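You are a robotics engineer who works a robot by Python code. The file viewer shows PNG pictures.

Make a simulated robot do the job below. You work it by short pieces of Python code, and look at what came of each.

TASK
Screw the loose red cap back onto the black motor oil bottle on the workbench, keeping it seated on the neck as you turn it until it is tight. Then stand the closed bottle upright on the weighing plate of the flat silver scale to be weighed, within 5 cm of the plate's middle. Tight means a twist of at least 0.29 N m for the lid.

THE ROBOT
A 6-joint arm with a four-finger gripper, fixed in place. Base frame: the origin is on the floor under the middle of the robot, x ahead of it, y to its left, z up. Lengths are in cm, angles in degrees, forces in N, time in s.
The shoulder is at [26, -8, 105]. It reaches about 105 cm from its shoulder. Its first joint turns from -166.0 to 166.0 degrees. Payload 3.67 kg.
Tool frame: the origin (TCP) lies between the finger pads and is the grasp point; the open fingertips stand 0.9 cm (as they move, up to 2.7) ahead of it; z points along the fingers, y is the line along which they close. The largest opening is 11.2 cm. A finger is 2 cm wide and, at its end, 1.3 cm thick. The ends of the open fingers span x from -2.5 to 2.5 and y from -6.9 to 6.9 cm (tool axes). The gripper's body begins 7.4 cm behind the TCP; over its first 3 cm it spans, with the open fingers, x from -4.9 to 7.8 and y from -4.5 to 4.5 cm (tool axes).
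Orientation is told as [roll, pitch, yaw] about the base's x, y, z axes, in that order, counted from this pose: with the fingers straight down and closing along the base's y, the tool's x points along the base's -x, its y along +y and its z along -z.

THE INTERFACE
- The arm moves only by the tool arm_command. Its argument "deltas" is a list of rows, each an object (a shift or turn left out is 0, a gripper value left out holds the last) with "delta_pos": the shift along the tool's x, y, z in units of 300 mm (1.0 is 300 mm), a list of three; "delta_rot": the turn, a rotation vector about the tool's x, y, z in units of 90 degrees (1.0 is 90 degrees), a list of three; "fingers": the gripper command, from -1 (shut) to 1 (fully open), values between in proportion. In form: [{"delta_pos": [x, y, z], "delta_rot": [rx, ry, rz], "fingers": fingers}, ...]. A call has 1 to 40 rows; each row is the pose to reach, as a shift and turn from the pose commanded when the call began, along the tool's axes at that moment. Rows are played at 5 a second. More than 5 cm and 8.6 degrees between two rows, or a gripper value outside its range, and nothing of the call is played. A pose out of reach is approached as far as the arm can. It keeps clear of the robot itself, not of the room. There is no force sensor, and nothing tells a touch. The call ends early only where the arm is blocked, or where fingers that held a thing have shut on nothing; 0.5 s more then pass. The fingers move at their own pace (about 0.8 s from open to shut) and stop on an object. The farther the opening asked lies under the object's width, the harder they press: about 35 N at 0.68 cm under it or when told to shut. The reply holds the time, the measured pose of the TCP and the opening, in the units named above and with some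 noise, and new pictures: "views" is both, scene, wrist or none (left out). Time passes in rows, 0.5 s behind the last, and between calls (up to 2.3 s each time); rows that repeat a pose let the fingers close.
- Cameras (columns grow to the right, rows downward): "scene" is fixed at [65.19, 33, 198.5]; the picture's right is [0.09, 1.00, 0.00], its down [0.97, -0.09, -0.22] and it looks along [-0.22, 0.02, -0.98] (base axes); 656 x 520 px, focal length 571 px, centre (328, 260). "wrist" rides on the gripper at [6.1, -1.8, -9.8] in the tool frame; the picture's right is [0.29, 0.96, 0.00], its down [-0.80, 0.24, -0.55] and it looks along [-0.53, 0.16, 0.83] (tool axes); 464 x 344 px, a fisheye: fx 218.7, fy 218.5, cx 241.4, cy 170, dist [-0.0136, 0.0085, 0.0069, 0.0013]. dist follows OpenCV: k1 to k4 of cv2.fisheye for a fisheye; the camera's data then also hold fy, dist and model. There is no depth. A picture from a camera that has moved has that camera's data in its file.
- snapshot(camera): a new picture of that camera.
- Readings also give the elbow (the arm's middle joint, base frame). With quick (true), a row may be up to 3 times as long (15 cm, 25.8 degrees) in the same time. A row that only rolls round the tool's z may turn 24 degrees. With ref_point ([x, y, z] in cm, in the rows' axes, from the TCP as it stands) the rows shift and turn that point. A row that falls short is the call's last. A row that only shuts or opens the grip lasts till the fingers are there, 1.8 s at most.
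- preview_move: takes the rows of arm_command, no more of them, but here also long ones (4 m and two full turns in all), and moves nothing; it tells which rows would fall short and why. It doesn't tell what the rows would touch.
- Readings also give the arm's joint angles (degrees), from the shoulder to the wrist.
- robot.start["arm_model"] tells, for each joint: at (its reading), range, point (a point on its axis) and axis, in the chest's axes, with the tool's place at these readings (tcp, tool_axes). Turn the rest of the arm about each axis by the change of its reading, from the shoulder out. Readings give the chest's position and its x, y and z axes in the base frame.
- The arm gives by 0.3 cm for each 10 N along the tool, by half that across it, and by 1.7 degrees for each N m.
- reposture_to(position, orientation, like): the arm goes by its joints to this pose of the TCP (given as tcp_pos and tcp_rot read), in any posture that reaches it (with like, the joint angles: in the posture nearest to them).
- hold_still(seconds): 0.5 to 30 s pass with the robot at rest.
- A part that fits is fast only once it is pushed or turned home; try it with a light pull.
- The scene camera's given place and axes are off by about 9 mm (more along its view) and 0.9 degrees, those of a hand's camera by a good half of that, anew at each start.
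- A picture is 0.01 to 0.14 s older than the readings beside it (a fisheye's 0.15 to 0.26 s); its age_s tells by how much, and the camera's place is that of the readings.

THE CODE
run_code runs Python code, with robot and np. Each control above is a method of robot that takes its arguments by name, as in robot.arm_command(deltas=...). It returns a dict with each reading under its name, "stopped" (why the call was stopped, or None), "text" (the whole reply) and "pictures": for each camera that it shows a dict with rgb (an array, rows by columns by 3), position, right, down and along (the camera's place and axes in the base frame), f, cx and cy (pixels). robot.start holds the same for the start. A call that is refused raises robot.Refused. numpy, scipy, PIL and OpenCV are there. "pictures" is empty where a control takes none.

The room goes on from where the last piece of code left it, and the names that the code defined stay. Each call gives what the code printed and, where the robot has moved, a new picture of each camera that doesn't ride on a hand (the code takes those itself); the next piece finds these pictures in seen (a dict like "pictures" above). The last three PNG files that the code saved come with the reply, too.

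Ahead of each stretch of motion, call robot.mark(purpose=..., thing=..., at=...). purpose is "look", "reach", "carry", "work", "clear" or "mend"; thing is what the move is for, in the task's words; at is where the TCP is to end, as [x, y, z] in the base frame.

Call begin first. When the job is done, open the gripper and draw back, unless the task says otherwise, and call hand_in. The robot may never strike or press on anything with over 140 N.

Request:
begin()

```text
The code runs in /workdir/runs/start0.
clock: 0.0
tcp_pos: [37.81, 23.65, 128.68]
tcp_rot: [0.0, 0.0, 0.1]
opening: 11.21
joint angles: [-81.7, -11.4, 0.0, 99.7, 0.0, 91.7, 81.7]
elbow: [25.4, -12.45, 147.45]
chest position: [26.09, 0.08, 104.83]
chest axes: [[1.0, -0.0002, -0.0011], [0.0002, 1.0, -0.0001], [0.0011, 0.0001, 1.0]]
at 0 s; pictures: scene
```

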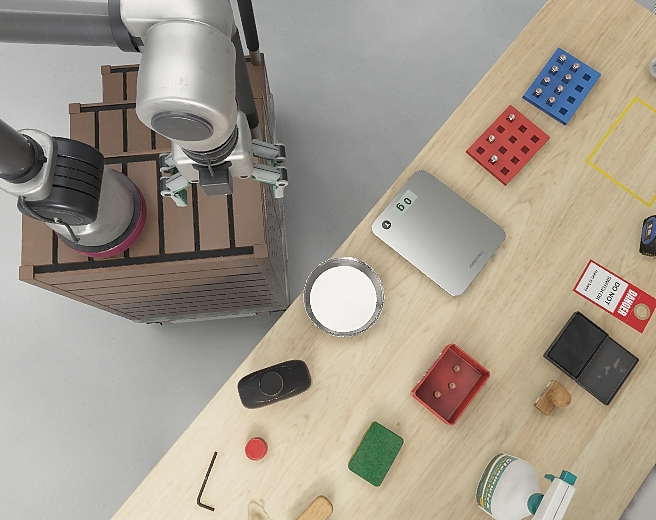

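```python
print(robot.start.keys())
for k,v in robot.start.items():
    if k!='pictures': print(k,v)
from PIL import Image
import cv2
for k,p in robot.start['pictures'].items():
    print(k,{a:b for a,b in p.items() if a!='rgb'})
s=robot.snapshot(camera='scene'); w=robot.snapshot(camera='wrist')
print(w['text'])
S0=s['pictures']['scene'];W0=w['pictures']['wrist']
print({a:b for a,b in W0.items() if a!='rgb'})
Image.fromarray(S0['rgb']).resize((1312,1040),Image.LANCZOS).save('s.png')
Image.fromarray(S0['rgb'][330:490,200:360]).resize((960,960),Image.BICUBIC).save('c.png')
Image.fromarray(W0['rgb']).resize((928,688),Image.LANCZOS).save('w.png')
```

```text
dict_keys(['stopped', 'text', 'clock', 'tcp_pos', 'tcp_rot', 'opening', 'joint angles', 'elbow', 'chest position', 'chest axes', 'pictures', 'arm_model'])
stopped None
text clock: 0.0
tcp_pos: [37.81, 23.65, 128.68]
tcp_rot: [0.0, 0.0, 0.1]
opening: 11.21
joint angles: [-81.7, -11.4, 0.0, 99.7, 0.0, 91.7, 81.7]
elbow: [25.4, -12.45, 147.45]
chest position: [26.09, 0.08, 104.83]
chest axes: [[1.0, -0.0002, -0.0011], [0.0002, 1.0, -0.0001], [0.0011, 0.0001, 1.0]]
clock 0.0
tcp_pos [37.81, 23.65, 128.68]
tcp_rot [0.0, 0.0, 0.1]
opening 11.21
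joint angles [-81.7, -11.4, 0.0, 99.7, 0.0, 91.7, 81.7]
elbow [25.4, -12.45, 147.45]
chest position [26.09, 0.08, 104.83]
chest axes [[1.0, -0.0002, -0.0011], [0.0002, 1.0, -0.0001], [0.0011, 0.0001, 1.0]]
arm_model {'at': [-81.68, -11.39, 0.0, 99.72, 0.0, 91.66, 81.68], 'range': [[-164.0, 164.0], [-84.0, 118.0], [0.0, 0.0], [2.0, 147.0], [-164.0, 164.0], [-115.0, 115.0], [-172.0, 172.0]], 'point': [[-0.1, -8.01, -14.9], [-0.11, -8.01, 0.1], [-0.49, -10.5, 12.57], [-0.8, -12.42, 42.46], [0.91, -0.63, 46.82], [11.44, 23.66, 47.58], [11.44, 23.66, 40.58]], 'axis': [[0.0011, 0.0001, -1.0], [-0.9895, 0.1447, -0.0011], [0.0, 0.0, 0.0], [-0.9895, 0.1447, -0.0011], [0.1446, 0.9891, 0.0295], [-0.9895, 0.1447, -0.0011], [0.0011, 0.0003, -1.0]], 'slides': [False, False, False, False, False, False, False], 'tcp': [11.46, 23.67, 23.93], 'tool_axes': [[-1.0, 0.0001, -0.0011], [0.0001, 1.0, 0.0003], [0.0011, 0.0003, -1.0]]}
scene {'position': array([ 65.19,  33.  , 198.5 ]), 'right': array([0.0936, 0.9956, 0.    ]), 'down': array([ 0.9711, -0.0913, -0.2205]), 'along': array([-0.2195,  0.0206, -0.9754]), 'f': 571.2, 'cx': 328.0, 'cy': 260.0, 'age_s': 0.116}
wrist {'position': array([ 31.6 ,  21.94, 138.52]), 'right': array([-0.289 ,  0.9573,  0.001 ]), 'down': array([0.7971, 0.2401, 0.5541]), 'along': array([ 0.5302,  0.161 , -0.8324]), 'f': 218.7, 'cx': 241.4, 'cy': 170.0, 'fy': 218.5, 'dist': array([-0.0136,  0.0085,  0.0069,  0.0013]), 'model': 'fisheye', 'age_s': 0.187}
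taken
{'position': array([ 31.6 ,  21.94, 138.52]), 'right': array([-0.289 ,  0.9573,  0.001 ]), 'down': array([0.7971, 0.2401, 0.5541]), 'along': array([ 0.5302,  0.161 , -0.8324]), 'f': 218.7, 'cx': 241.4, 'cy': 170.0, 'fy': 218.5, 'dist': array([-0.0136,  0.0085,  0.0069,  0.0013]), 'model': 'fisheye', 'age_s': 0.187}
at 0 s; pictures: s.png, c.png, w.png
```

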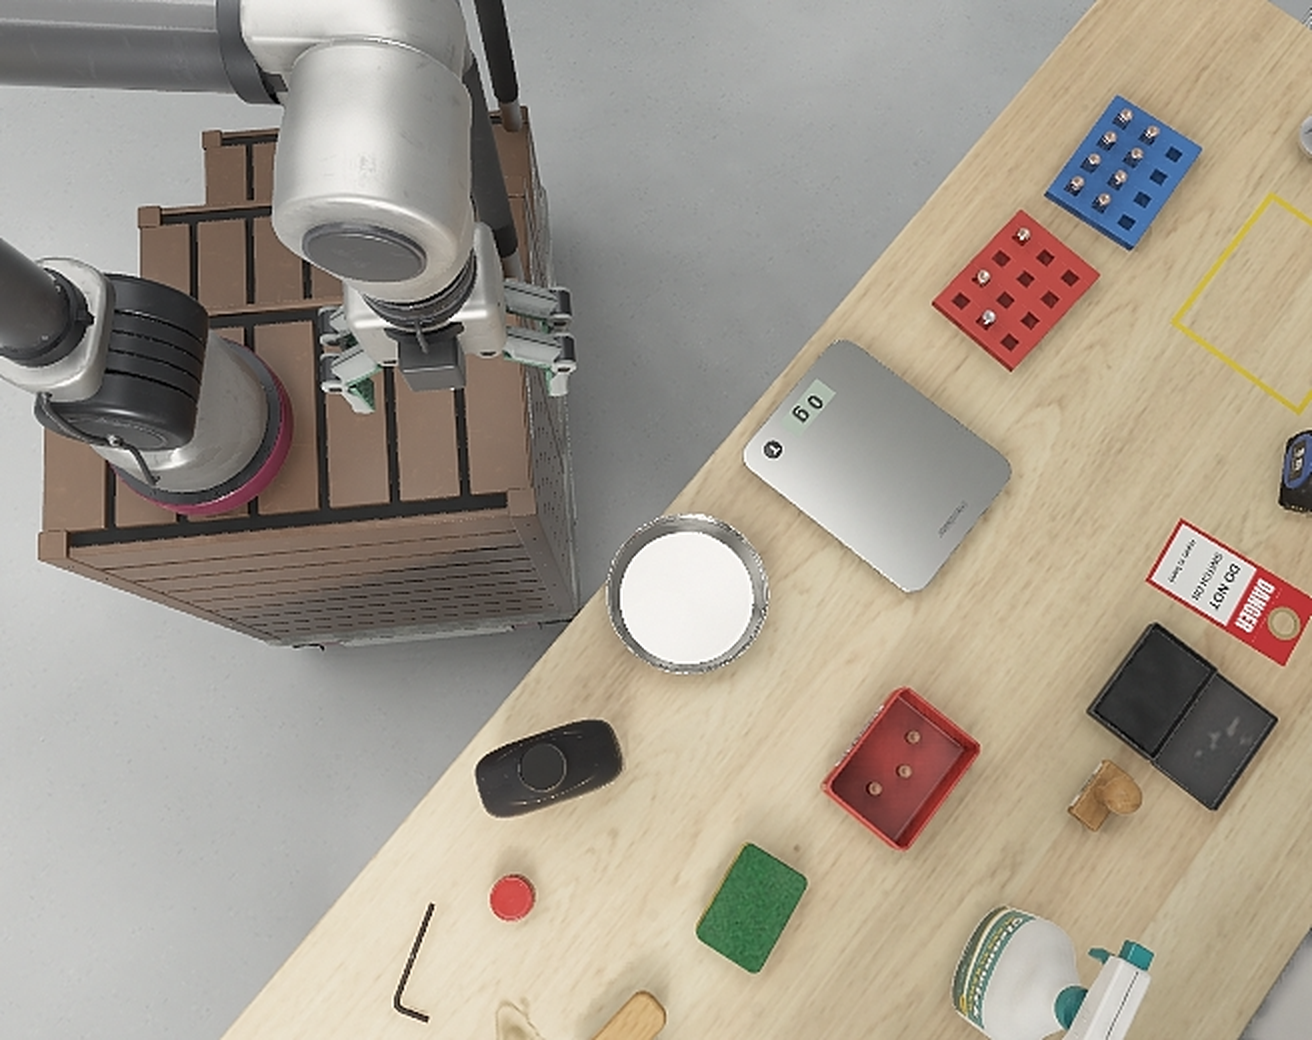

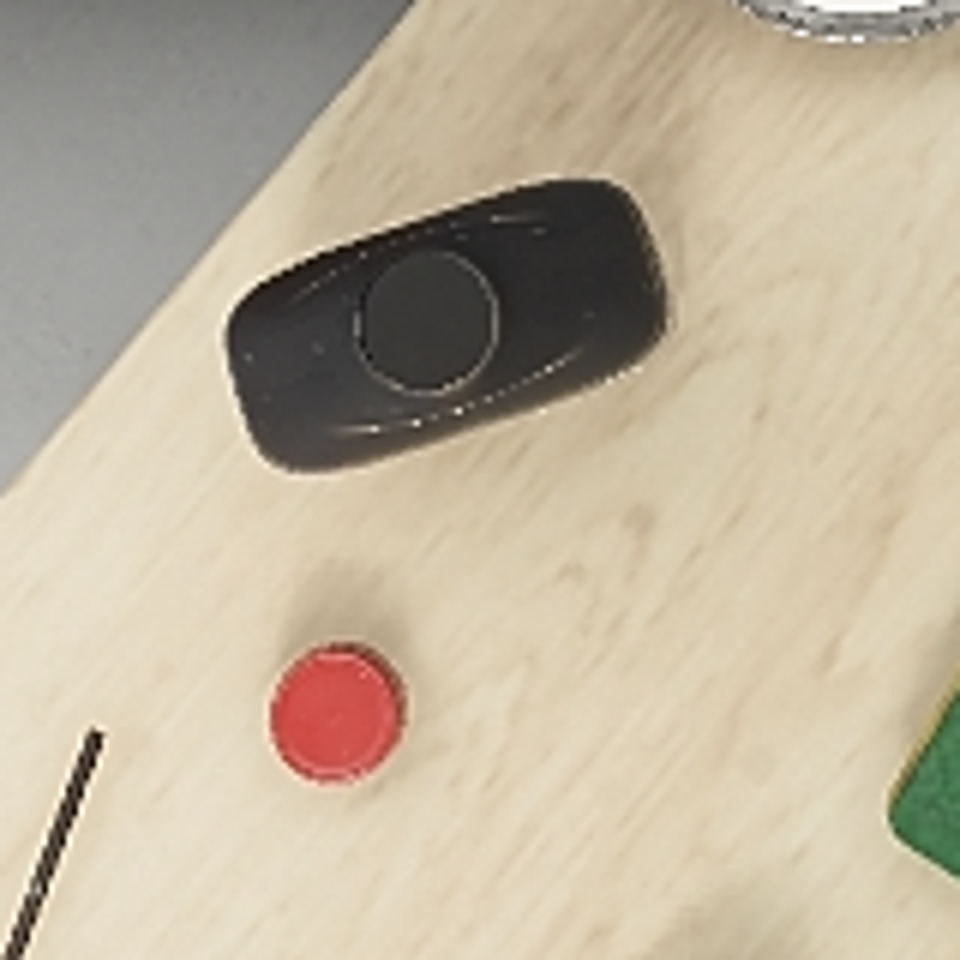

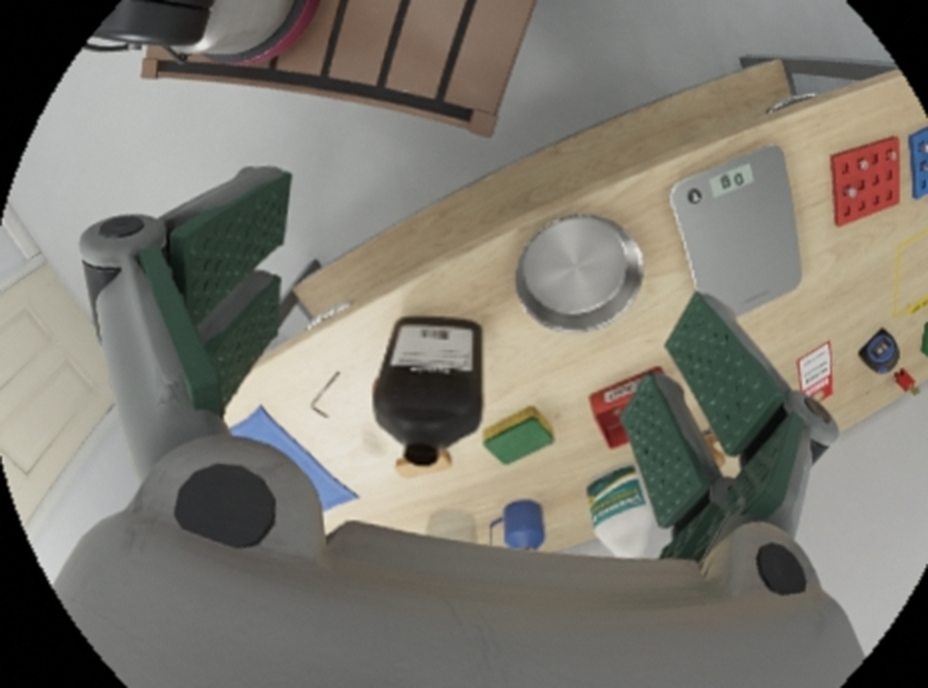

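```python
from scipy.spatial.transform import Rotation as Rot, Slerp
from scipy.optimize import least_squares
def camR(P):
    return np.stack([P['right'],P['down'],P['along']],1)
def ray(P,u,v):
    if P.get('model')=='fisheye':
        K=np.array([[P['f'],0,P['cx']],[0,P['fy'],P['cy']],[0,0,1.]])
        x=(u-P['cx'])/P['f'];y=(v-P['cy'])/P['fy']
        td=np.hypot(x,y);t=td;k=P['dist']
        for i in range(30):
            t=td/(1+k[0]*t**2+k[1]*t**4+k[2]*t**6+k[3]*t**8)
        d=np.array([x/td*np.sin(t),y/td*np.sin(t),np.cos(t)])
    else:
        d=np.array([(u-P['cx'])/P['f'],(v-P['cy'])/P['f'],1])
    d=camR(P)@d
    return np.array(P['position'],float),d/np.linalg.norm(d)
def proj(P,X):
    X=np.atleast_2d(X); c=(X-P['position'])@camR(P)
    if P.get('model')=='fisheye':
        r=np.hypot(c[:,0],c[:,1]);t=np.arctan2(r,c[:,2]);k=P['dist']
        td=t*(1+k[0]*t**2+k[1]*t**4+k[2]*t**6+k[3]*t**8)
        return np.stack([P['cx']+P['f']*td*c[:,0]/r,P['cy']+P['fy']*td*c[:,1]/r],1)
    return np.stack([P['cx']+P['f']*c[:,0]/c[:,2],P['cy']+P['f']*c[:,1]/c[:,2]],1)
def onz(P,u,v,z):
    o,d=ray(P,u,v);return o+d*(z-o[2])/d[2]
def tri(obs):
    A=np.zeros((3,3));b=np.zeros(3);rs=[]
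    for P,u,v in obs:
        o,d=ray(P,u,v);M=np.eye(3)-np.outer(d,d);A+=M;b+=M@o;rs.append((o,M))
    X=np.linalg.solve(A,b)
    return X,[round(float(np.linalg.norm(M@(X-o))),2) for o,M in rs]
def crop(P,x0,y0,x1,y1,sc,name,gamma=1,pts=None):
    im=P['rgb'][y0:y1,x0:x1].astype(float)/255
    im=(im**gamma*255).astype(np.uint8)
    im=cv2.resize(im,None,fx=sc,fy=sc,interpolation=cv2.INTER_CUBIC)
    if pts is not None:
        for p in pts:
            cv2.circle(im,(int(round((p[0]-x0+.5)*sc)),int(round((p[1]-y0+.5)*sc))),1,(0,255,0),-1)
    Image.fromarray(im).save(name)
def avg(cam,n=6):
    Ps=[robot.snapshot(camera=cam)['pictures'][cam] for i in range(n)]
    P=dict(Ps[-1]);P['rgb']=np.mean([p['rgb'] for p in Ps],0).round().astype(np.uint8)
    for k in ['position','right','down','along']: P[k]=np.mean([p[k] for p in Ps],0)
    return P
W0=avg('wrist');S0=avg('scene')
crop(W0,140,140,300,260,7,'a.png',0.6)
crop(W0,320,50,464,210,6,'b.png')
crop(S0,350,90,560,310,5,'c.png')
```

```text
at 0 s; pictures: a.png, b.png, c.png
```

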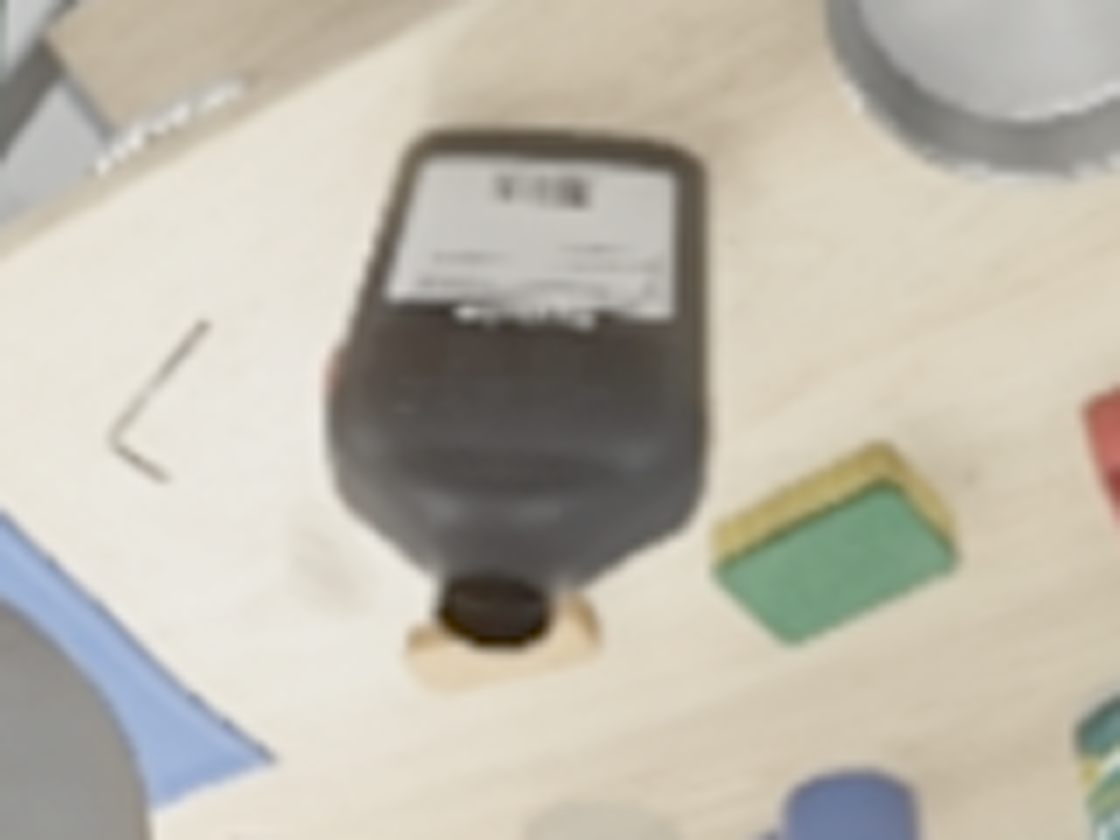

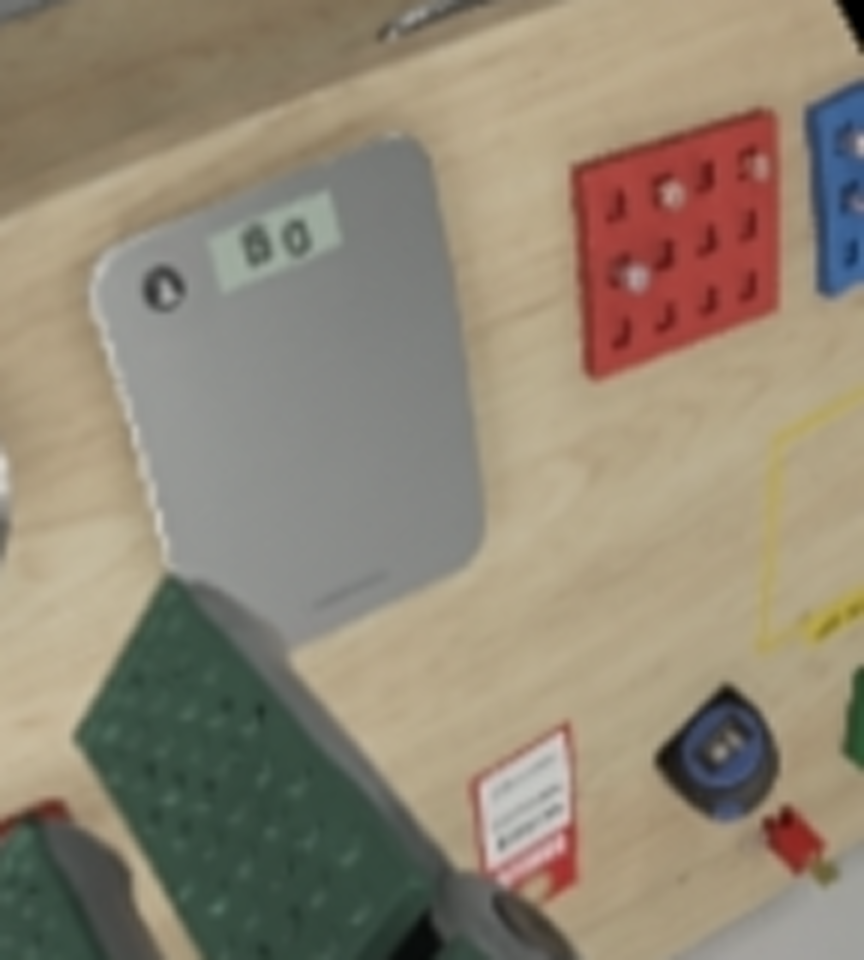

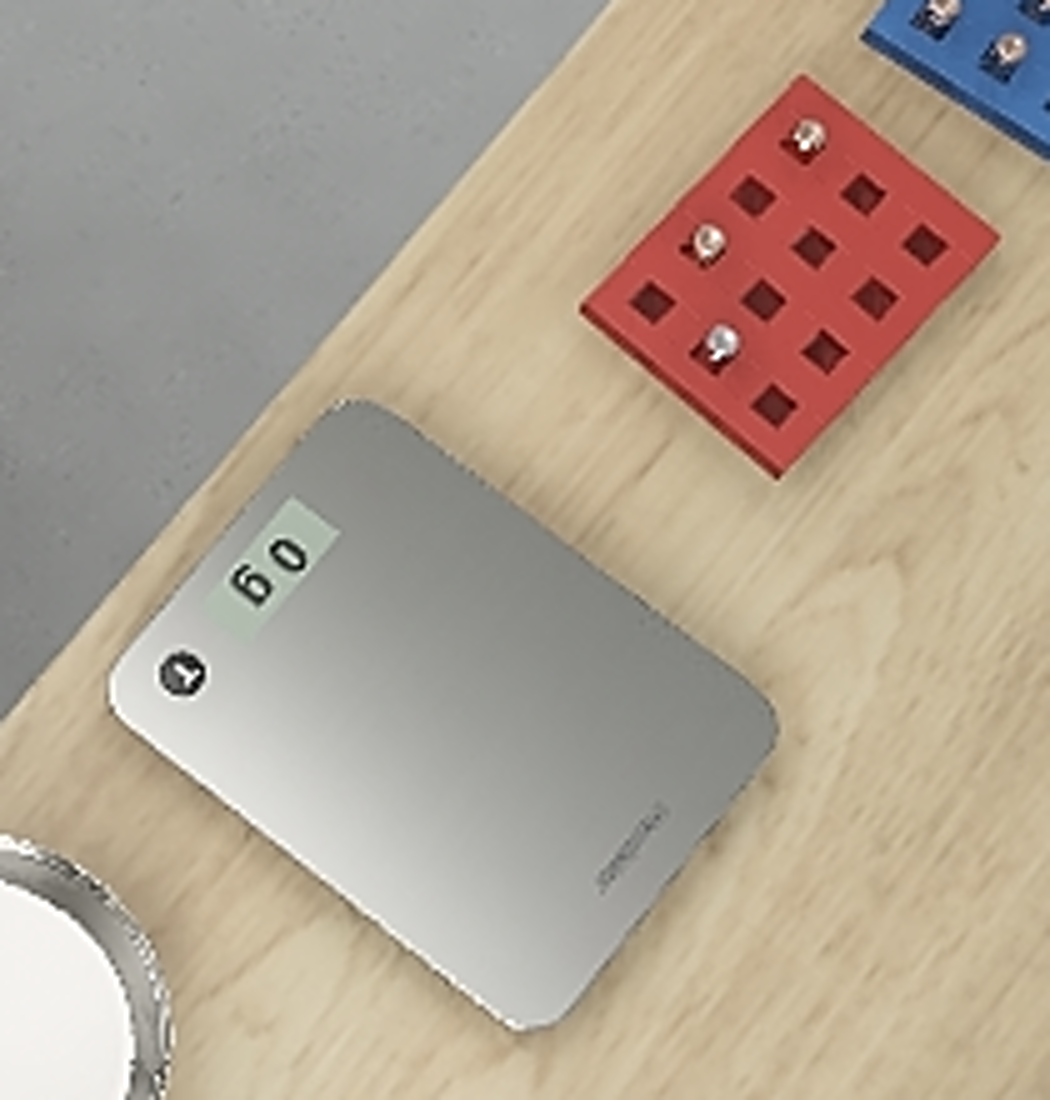

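```python
def px(x0,y0,sc,u,v): return (x0+u/sc-.5,y0+v/sc-.5)
A=lambda u,v:px(140,140,7,u,v)
B=lambda u,v:px(320,50,6,u,v)
C=lambda u,v:px(350,90,5,u,v)
F=lambda u,v:px(0,0,2,u,v)
pairs={
'neck':(px(200,330,6,427,322),A(495,610)),
'allen_end':(px(200,330,6,96,732),A(207,322)),
'allen_corner':(F(398,1009),A(112,442)),
'allen_short':(F(428,1020),A(168,481)),
'tare':(C(183,674),B(163,289)),
'zero':(C(288,555),B(297,238)),
'logo':(C(632,848),B(350,591)),
'red1':(C(780,474),B(597,378)),
'red2':(C(1000,237),B(779,311)),
'red3':(C(803,74),B(774,112)),
'yel1':(F(1175,321),B(778,441)),
'yel2':(F(1300,411),B(765,649)),
'tag1':(F(1181,519),B(570,722)),
'tag2':(F(1146,579),B(473,777)),
'sp1':(F(756,973),A(792,644)),
'sp2':(F(808,880),A(959,562)),
'sp3':(F(750,842),A(888,480)),
'sp4':(F(696,932),A(714,570)),
}
for k,(s,w) in pairs.items():
    X,e=tri([(S0,*s),(W0,*w)]);print(k,X.round(2),e)
```

```text
neck [ 63.44  24.94 110.89] [0.42, 0.42]
allen_end [74.28 12.1  89.55] [0.49, 0.49]
allen_corner [82.95  8.38 89.43] [0.27, 0.27]
allen_short [84.01 11.22 89.94] [0.38, 0.38]
tare [35.14 47.3  93.38] [0.56, 0.56]
zero [30.87 51.76 93.7 ] [0.5, 0.5]
logo [43.47 63.45 93.08] [0.53, 0.53]
red1 [29.02 71.44 92.87] [0.55, 0.55]
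red2 [20.28 81.5  93.24] [0.36, 0.36]
red3 [12.65 74.81 93.2 ] [0.24, 0.24]
yel1 [25.37 88.66 91.93] [0.32, 0.32]
yel2 [35.61 99.29 91.63] [0.43, 0.43]
tag1 [45.23 85.67 91.49] [0.45, 0.45]
tag2 [50.63 81.48 90.98] [0.46, 0.46]
sp1 [82.16 40.48 93.13] [0.49, 0.49]
sp2 [74.91 45.79 93.2 ] [0.38, 0.38]
sp3 [71.24 41.07 93.03] [0.37, 0.37]
sp4 [78.33 35.63 93.16] [0.48, 0.48]
at 0 s; pictures: none, as the robot has not moved
```

```python
cap0=onz(S0,*px(200,330,6,333,715),92);print('cap',cap0)
print('cap dia',np.linalg.norm(onz(S0,*px(200,330,6,268,715),92)-onz(S0,*px(200,330,6,400,715),92)))
print('neck dia',np.linalg.norm(onz(S0,*px(200,330,6,355,322),111)-onz(S0,*px(200,330,6,500,322),111)))
for p in [(230,335),(290,470),(668,320),(610,180)]: print(onz(S0,*px(200,330,6,*p),104))
print('scale',onz(S0,*C(445,714),92.5))
for i in range(3): print(robot.snapshot(camera='wrist')['pictures']['wrist']['position'])
R0=np.diag([-1.,1,-1])
def Rtool(rpy): return Rot.from_euler('xyz',rpy,degrees=True).as_matrix()@R0
cmd={'p':np.array(robot.start['tcp_pos'],float),'R':Rtool([0,0,0.05]),'f':1.0}
def mkrows(poses):
    rows=[]
    for p,R,f in poses:
        dp=cmd['R'].T@(np.array(p)-cmd['p'])/30
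        dr=Rot.from_matrix(cmd['R'].T@R).as_rotvec(degrees=True)/90
        r={'delta_pos':[float(x) for x in dp],'delta_rot':[float(x) for x in dr]}
        if f is not None: r['fingers']=float(f)
        rows.append(r)
    return rows
log=[]
def go(poses,views=None,**kw):
    rows=mkrows(poses)
    if views: kw['views']=views
    r=robot.arm_command(deltas=rows,**kw)
    cmd['p']=np.array(poses[-1][0],float);cmd['R']=poses[-1][1]
    if poses[-1][2] is not None: cmd['f']=poses[-1][2]
    log.append((dict(cmd),r))
    print(r['text']); print('stopped',r['stopped'],'cmd',cmd['p'].round(2),Rot.from_matrix(cmd['R']@R0).as_euler('xyz',degrees=True).round(2))
    return r
def fing(o): return o/11.2*2-1
P0=cmd['p'].copy()
def bez(pts,t):
    pts=[np.array(p,float) for p in pts]
    while len(pts)>1: pts=[a*(1-t)+b*t for a,b in zip(pts[:-1],pts[1:])]
    return pts[0]
n=20
path=[(bez([P0,[62,21.5,129],[cap0[0],cap0[1],125],[cap0[0],cap0[1],115]],t),Rtool([0,0,157*t]),fing(11.2-4.2*t)) for t in np.arange(1,n+1)/n]
for p in path: print(p[0].round(1),end=' ')
print(robot.preview_move(deltas=mkrows(path))['text'])
```

```text
cap [74.26194024 19.10165403 92.        ]
cap dia 3.913117293674425
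neck dia 3.618925501219119
[ 63.23356538  18.54568196 104.        ]
[ 66.90117945  19.93344421 104.        ]
[ 63.94423831  30.32479333 104.        ]
[ 60.08785093  29.07813004 104.        ]
scale [37.88690001 56.91259276 92.5       ]
[ 31.6   21.94 138.52]
[ 31.6   21.94 138.52]
[ 31.6   21.94 138.52]
[ 41.3  23.3 128.7] [ 44.7  23.  128.6] [ 47.9  22.7 128.5] [ 50.9  22.4 128.3] [ 53.7  22.  128.1] [ 56.4  21.7 127.8] [ 58.8  21.4 127.4] [ 61.1  21.1 126.9] [ 63.2  20.8 126.3] [ 65.1  20.6 125.7] [ 66.8  20.3 125. ] [ 68.4  20.1 124.2] [ 69.8  19.9 123.4] [ 71.   19.7 122.4] [ 72.   19.5 121.4] [ 72.8  19.4 120.3] [ 73.4  19.3 119.1] [ 73.9  19.2 117.8] [ 74.2  19.1 116.5] [ 74.3  19.1 115. ] every row is in reach
at 0 s; pictures: scene
```

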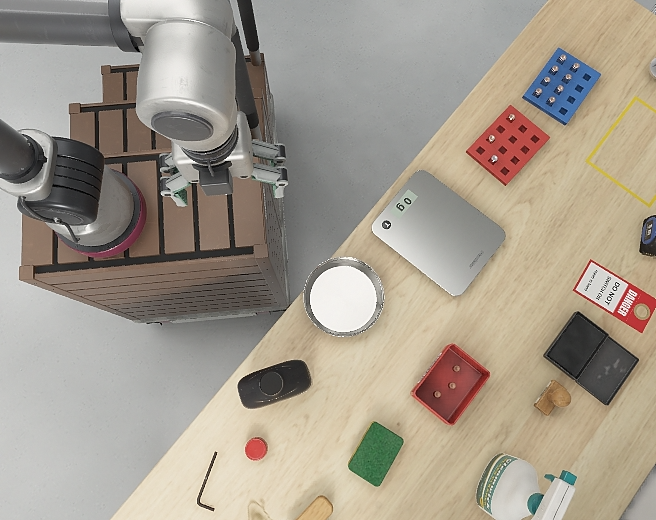

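```python
n=20
path=[(bez([P0,[62,21.5,128],[cap0[0],cap0[1],123],[cap0[0],cap0[1],114]],t),Rtool([0,0,169*t]),fing(11.2-4.7*t)) for t in np.arange(1,n+1)/n]
robot.mark(purpose='reach',thing='red cap',at=[74.3,19.1,93.0])
r=go(path[:11])
W1=avg('wrist');S1=avg('scene')
crop(W1,0,0,464,344,2.5,'a.png',0.8)
```

```text
clock: 3.5
tcp_pos: [66.55, 20.46, 123.61]
tcp_rot: [0.3, 0.1, 93.1]
opening: 8.56
joint angles: [-43.1, 9.8, 0.0, 84.2, 0.1, 86.1, -49.9]
elbow: [34.19, -0.24, 145.89]
joints allow a turn about the tool's z of: [220.0, -120.0]
chest position: [26.12, 0.1, 104.82]
chest axes: [[1.0, 0.0, -0.0014], [0.0, 1.0, -0.0003], [0.0014, 0.0003, 1.0]]
stopped None cmd [ 66.84  20.32 123.69] [ 0.    0.   92.95]
at 4 s; pictures: scene, a.png
```

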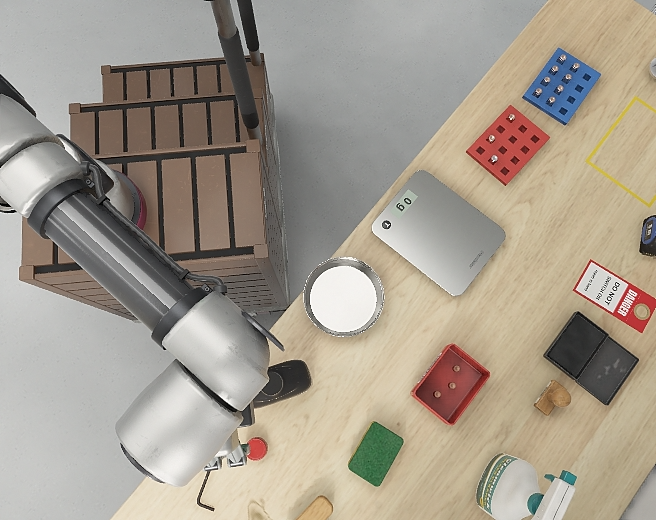

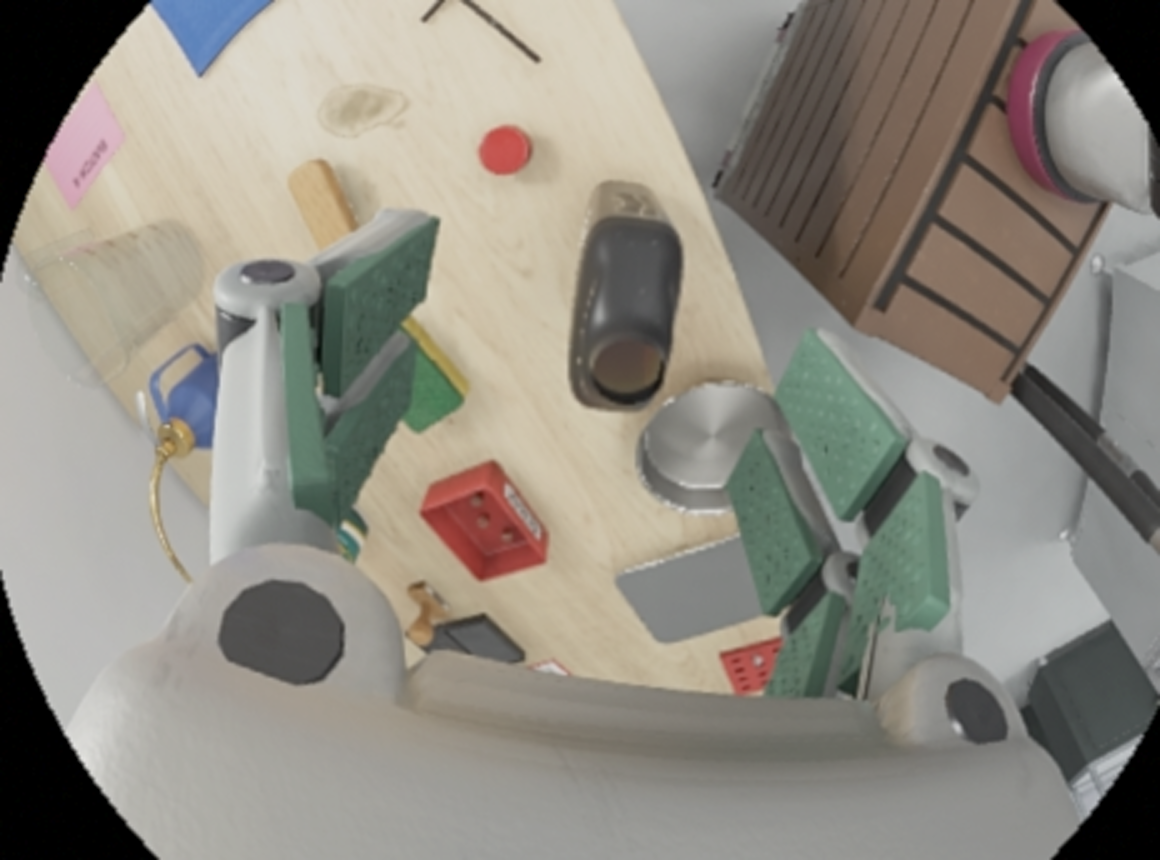

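```python
r=go(path[11:])
W2=avg('wrist');S2=avg('scene')
crop(W2,0,0,464,344,2.5,'a.png',0.8)
for W,rr in [(W0,robot.start),(W1,log[0][1]),(W2,log[1][1])]:
    R=Rtool(rr['tcp_rot']);print((R.T@(W['position']-rr['tcp_pos'])).round(3),Rot.from_matrix(R.T@camR(W)).as_rotvec(degrees=True).round(3))
```

```text
clock: 5.7
tcp_pos: [73.89, 18.99, 114.2]
tcp_rot: [0.2, -0.3, 169.2]
opening: 6.45
joint angles: [-36.6, 18.4, 0.0, 86.8, 0.0, 75.0, -132.7]
elbow: [40.01, 2.03, 144.09]
joints allow a turn about the tool's z of: [300.0, -40.0]
chest position: [26.14, 0.11, 104.81]
chest axes: [[1.0, 0.0, -0.0015], [0.0, 1.0, -0.0004], [0.0015, 0.0004, 1.0]]
stopped None cmd [ 74.26  19.1  114.  ] [  0.   0. 169.]
[ 6.213 -1.699 -9.84 ] [-28.918 -21.44   71.078]
[ 6.05  -1.685 -9.828] [-28.827 -21.649  70.98 ]
[ 6.226 -1.856 -9.699] [-28.839 -21.379  70.976]
at 6 s; pictures: scene, a.png
```

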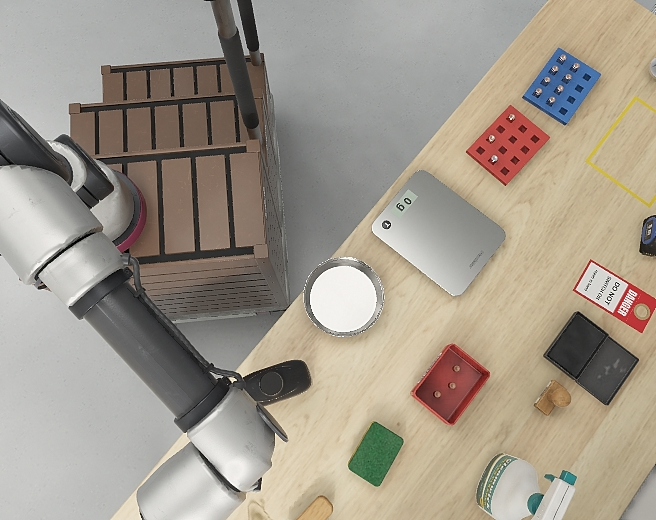

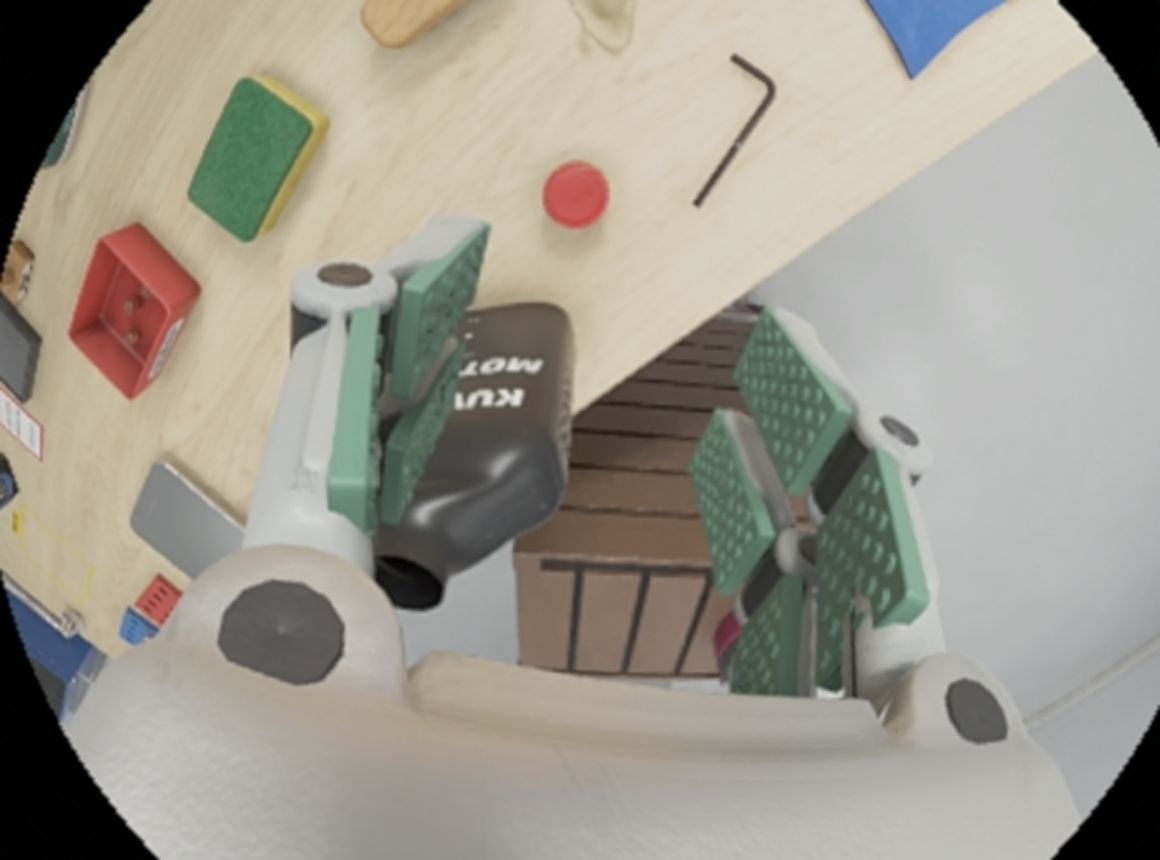

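```python
crop(W1,150,0,300,180,6,'a.png',0.7)
crop(W2,200,0,400,110,6,'b.png',0.9)
crop(W2,130,170,250,260,9,'c.png',0.55)
```

```text
at 6 s; pictures: a.png, b.png, c.png
```

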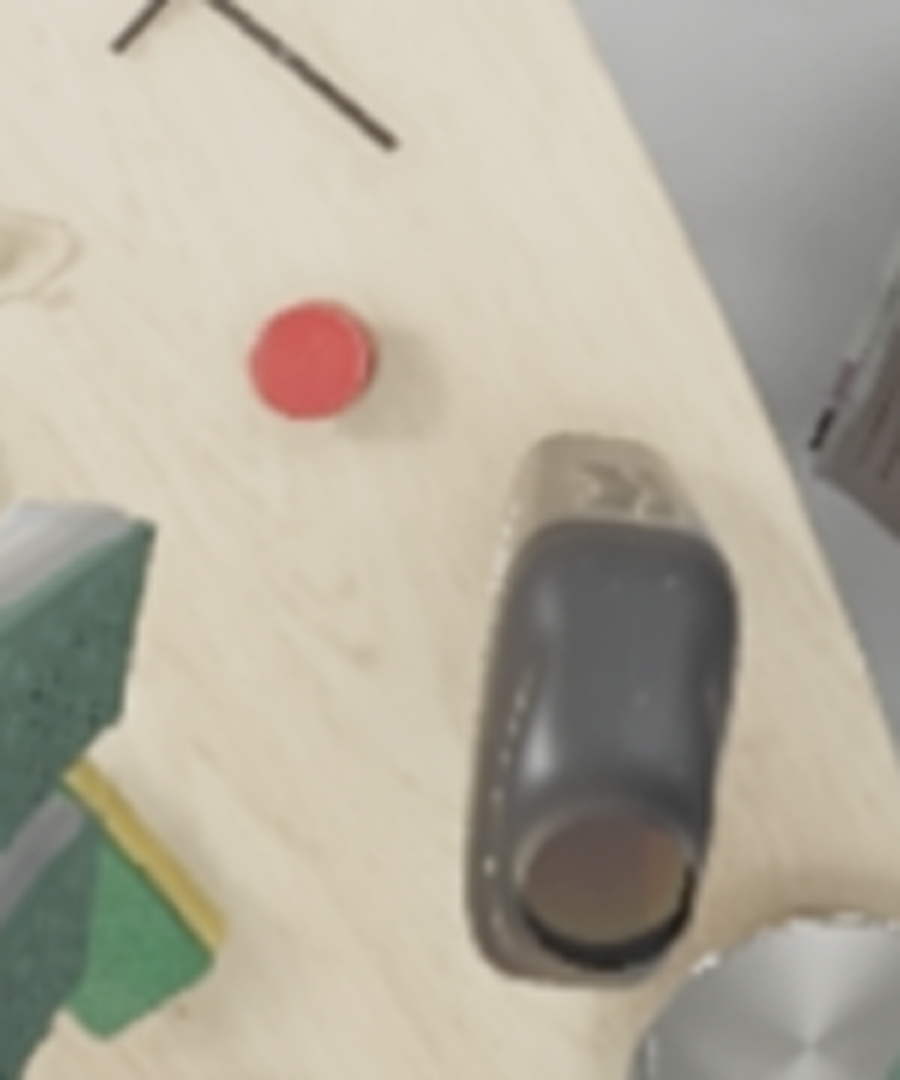

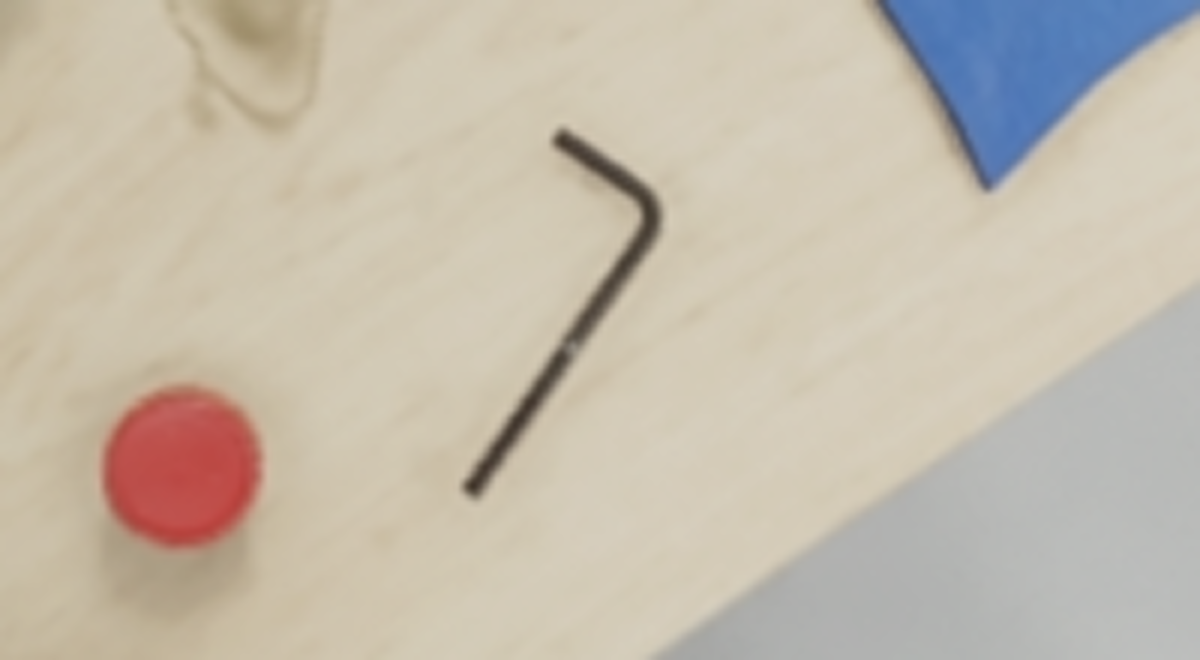

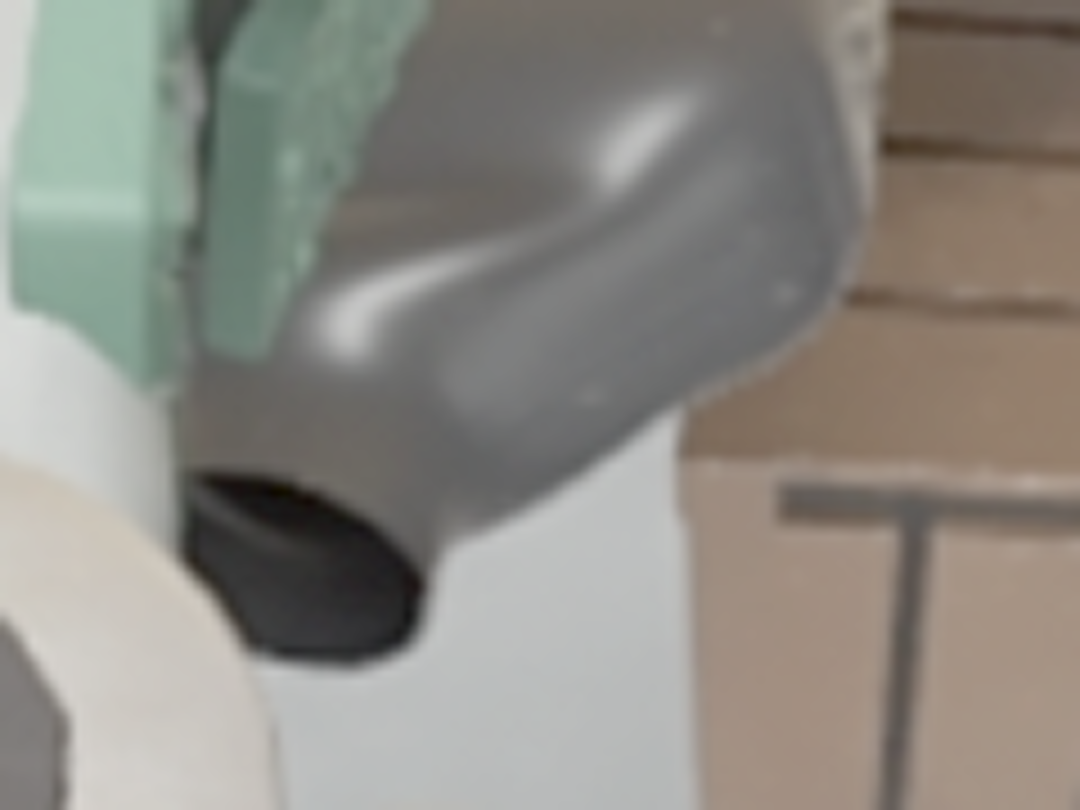

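```python
crop(W1,150,120,330,280,6,'a.png',0.8)
crop(W2,0,10,150,190,6,'b.png',0.8)
crop(S0,330,330,510,500,6,'c.png',0.8)
```

```text
at 6 s; pictures: a.png, b.png, c.png
```

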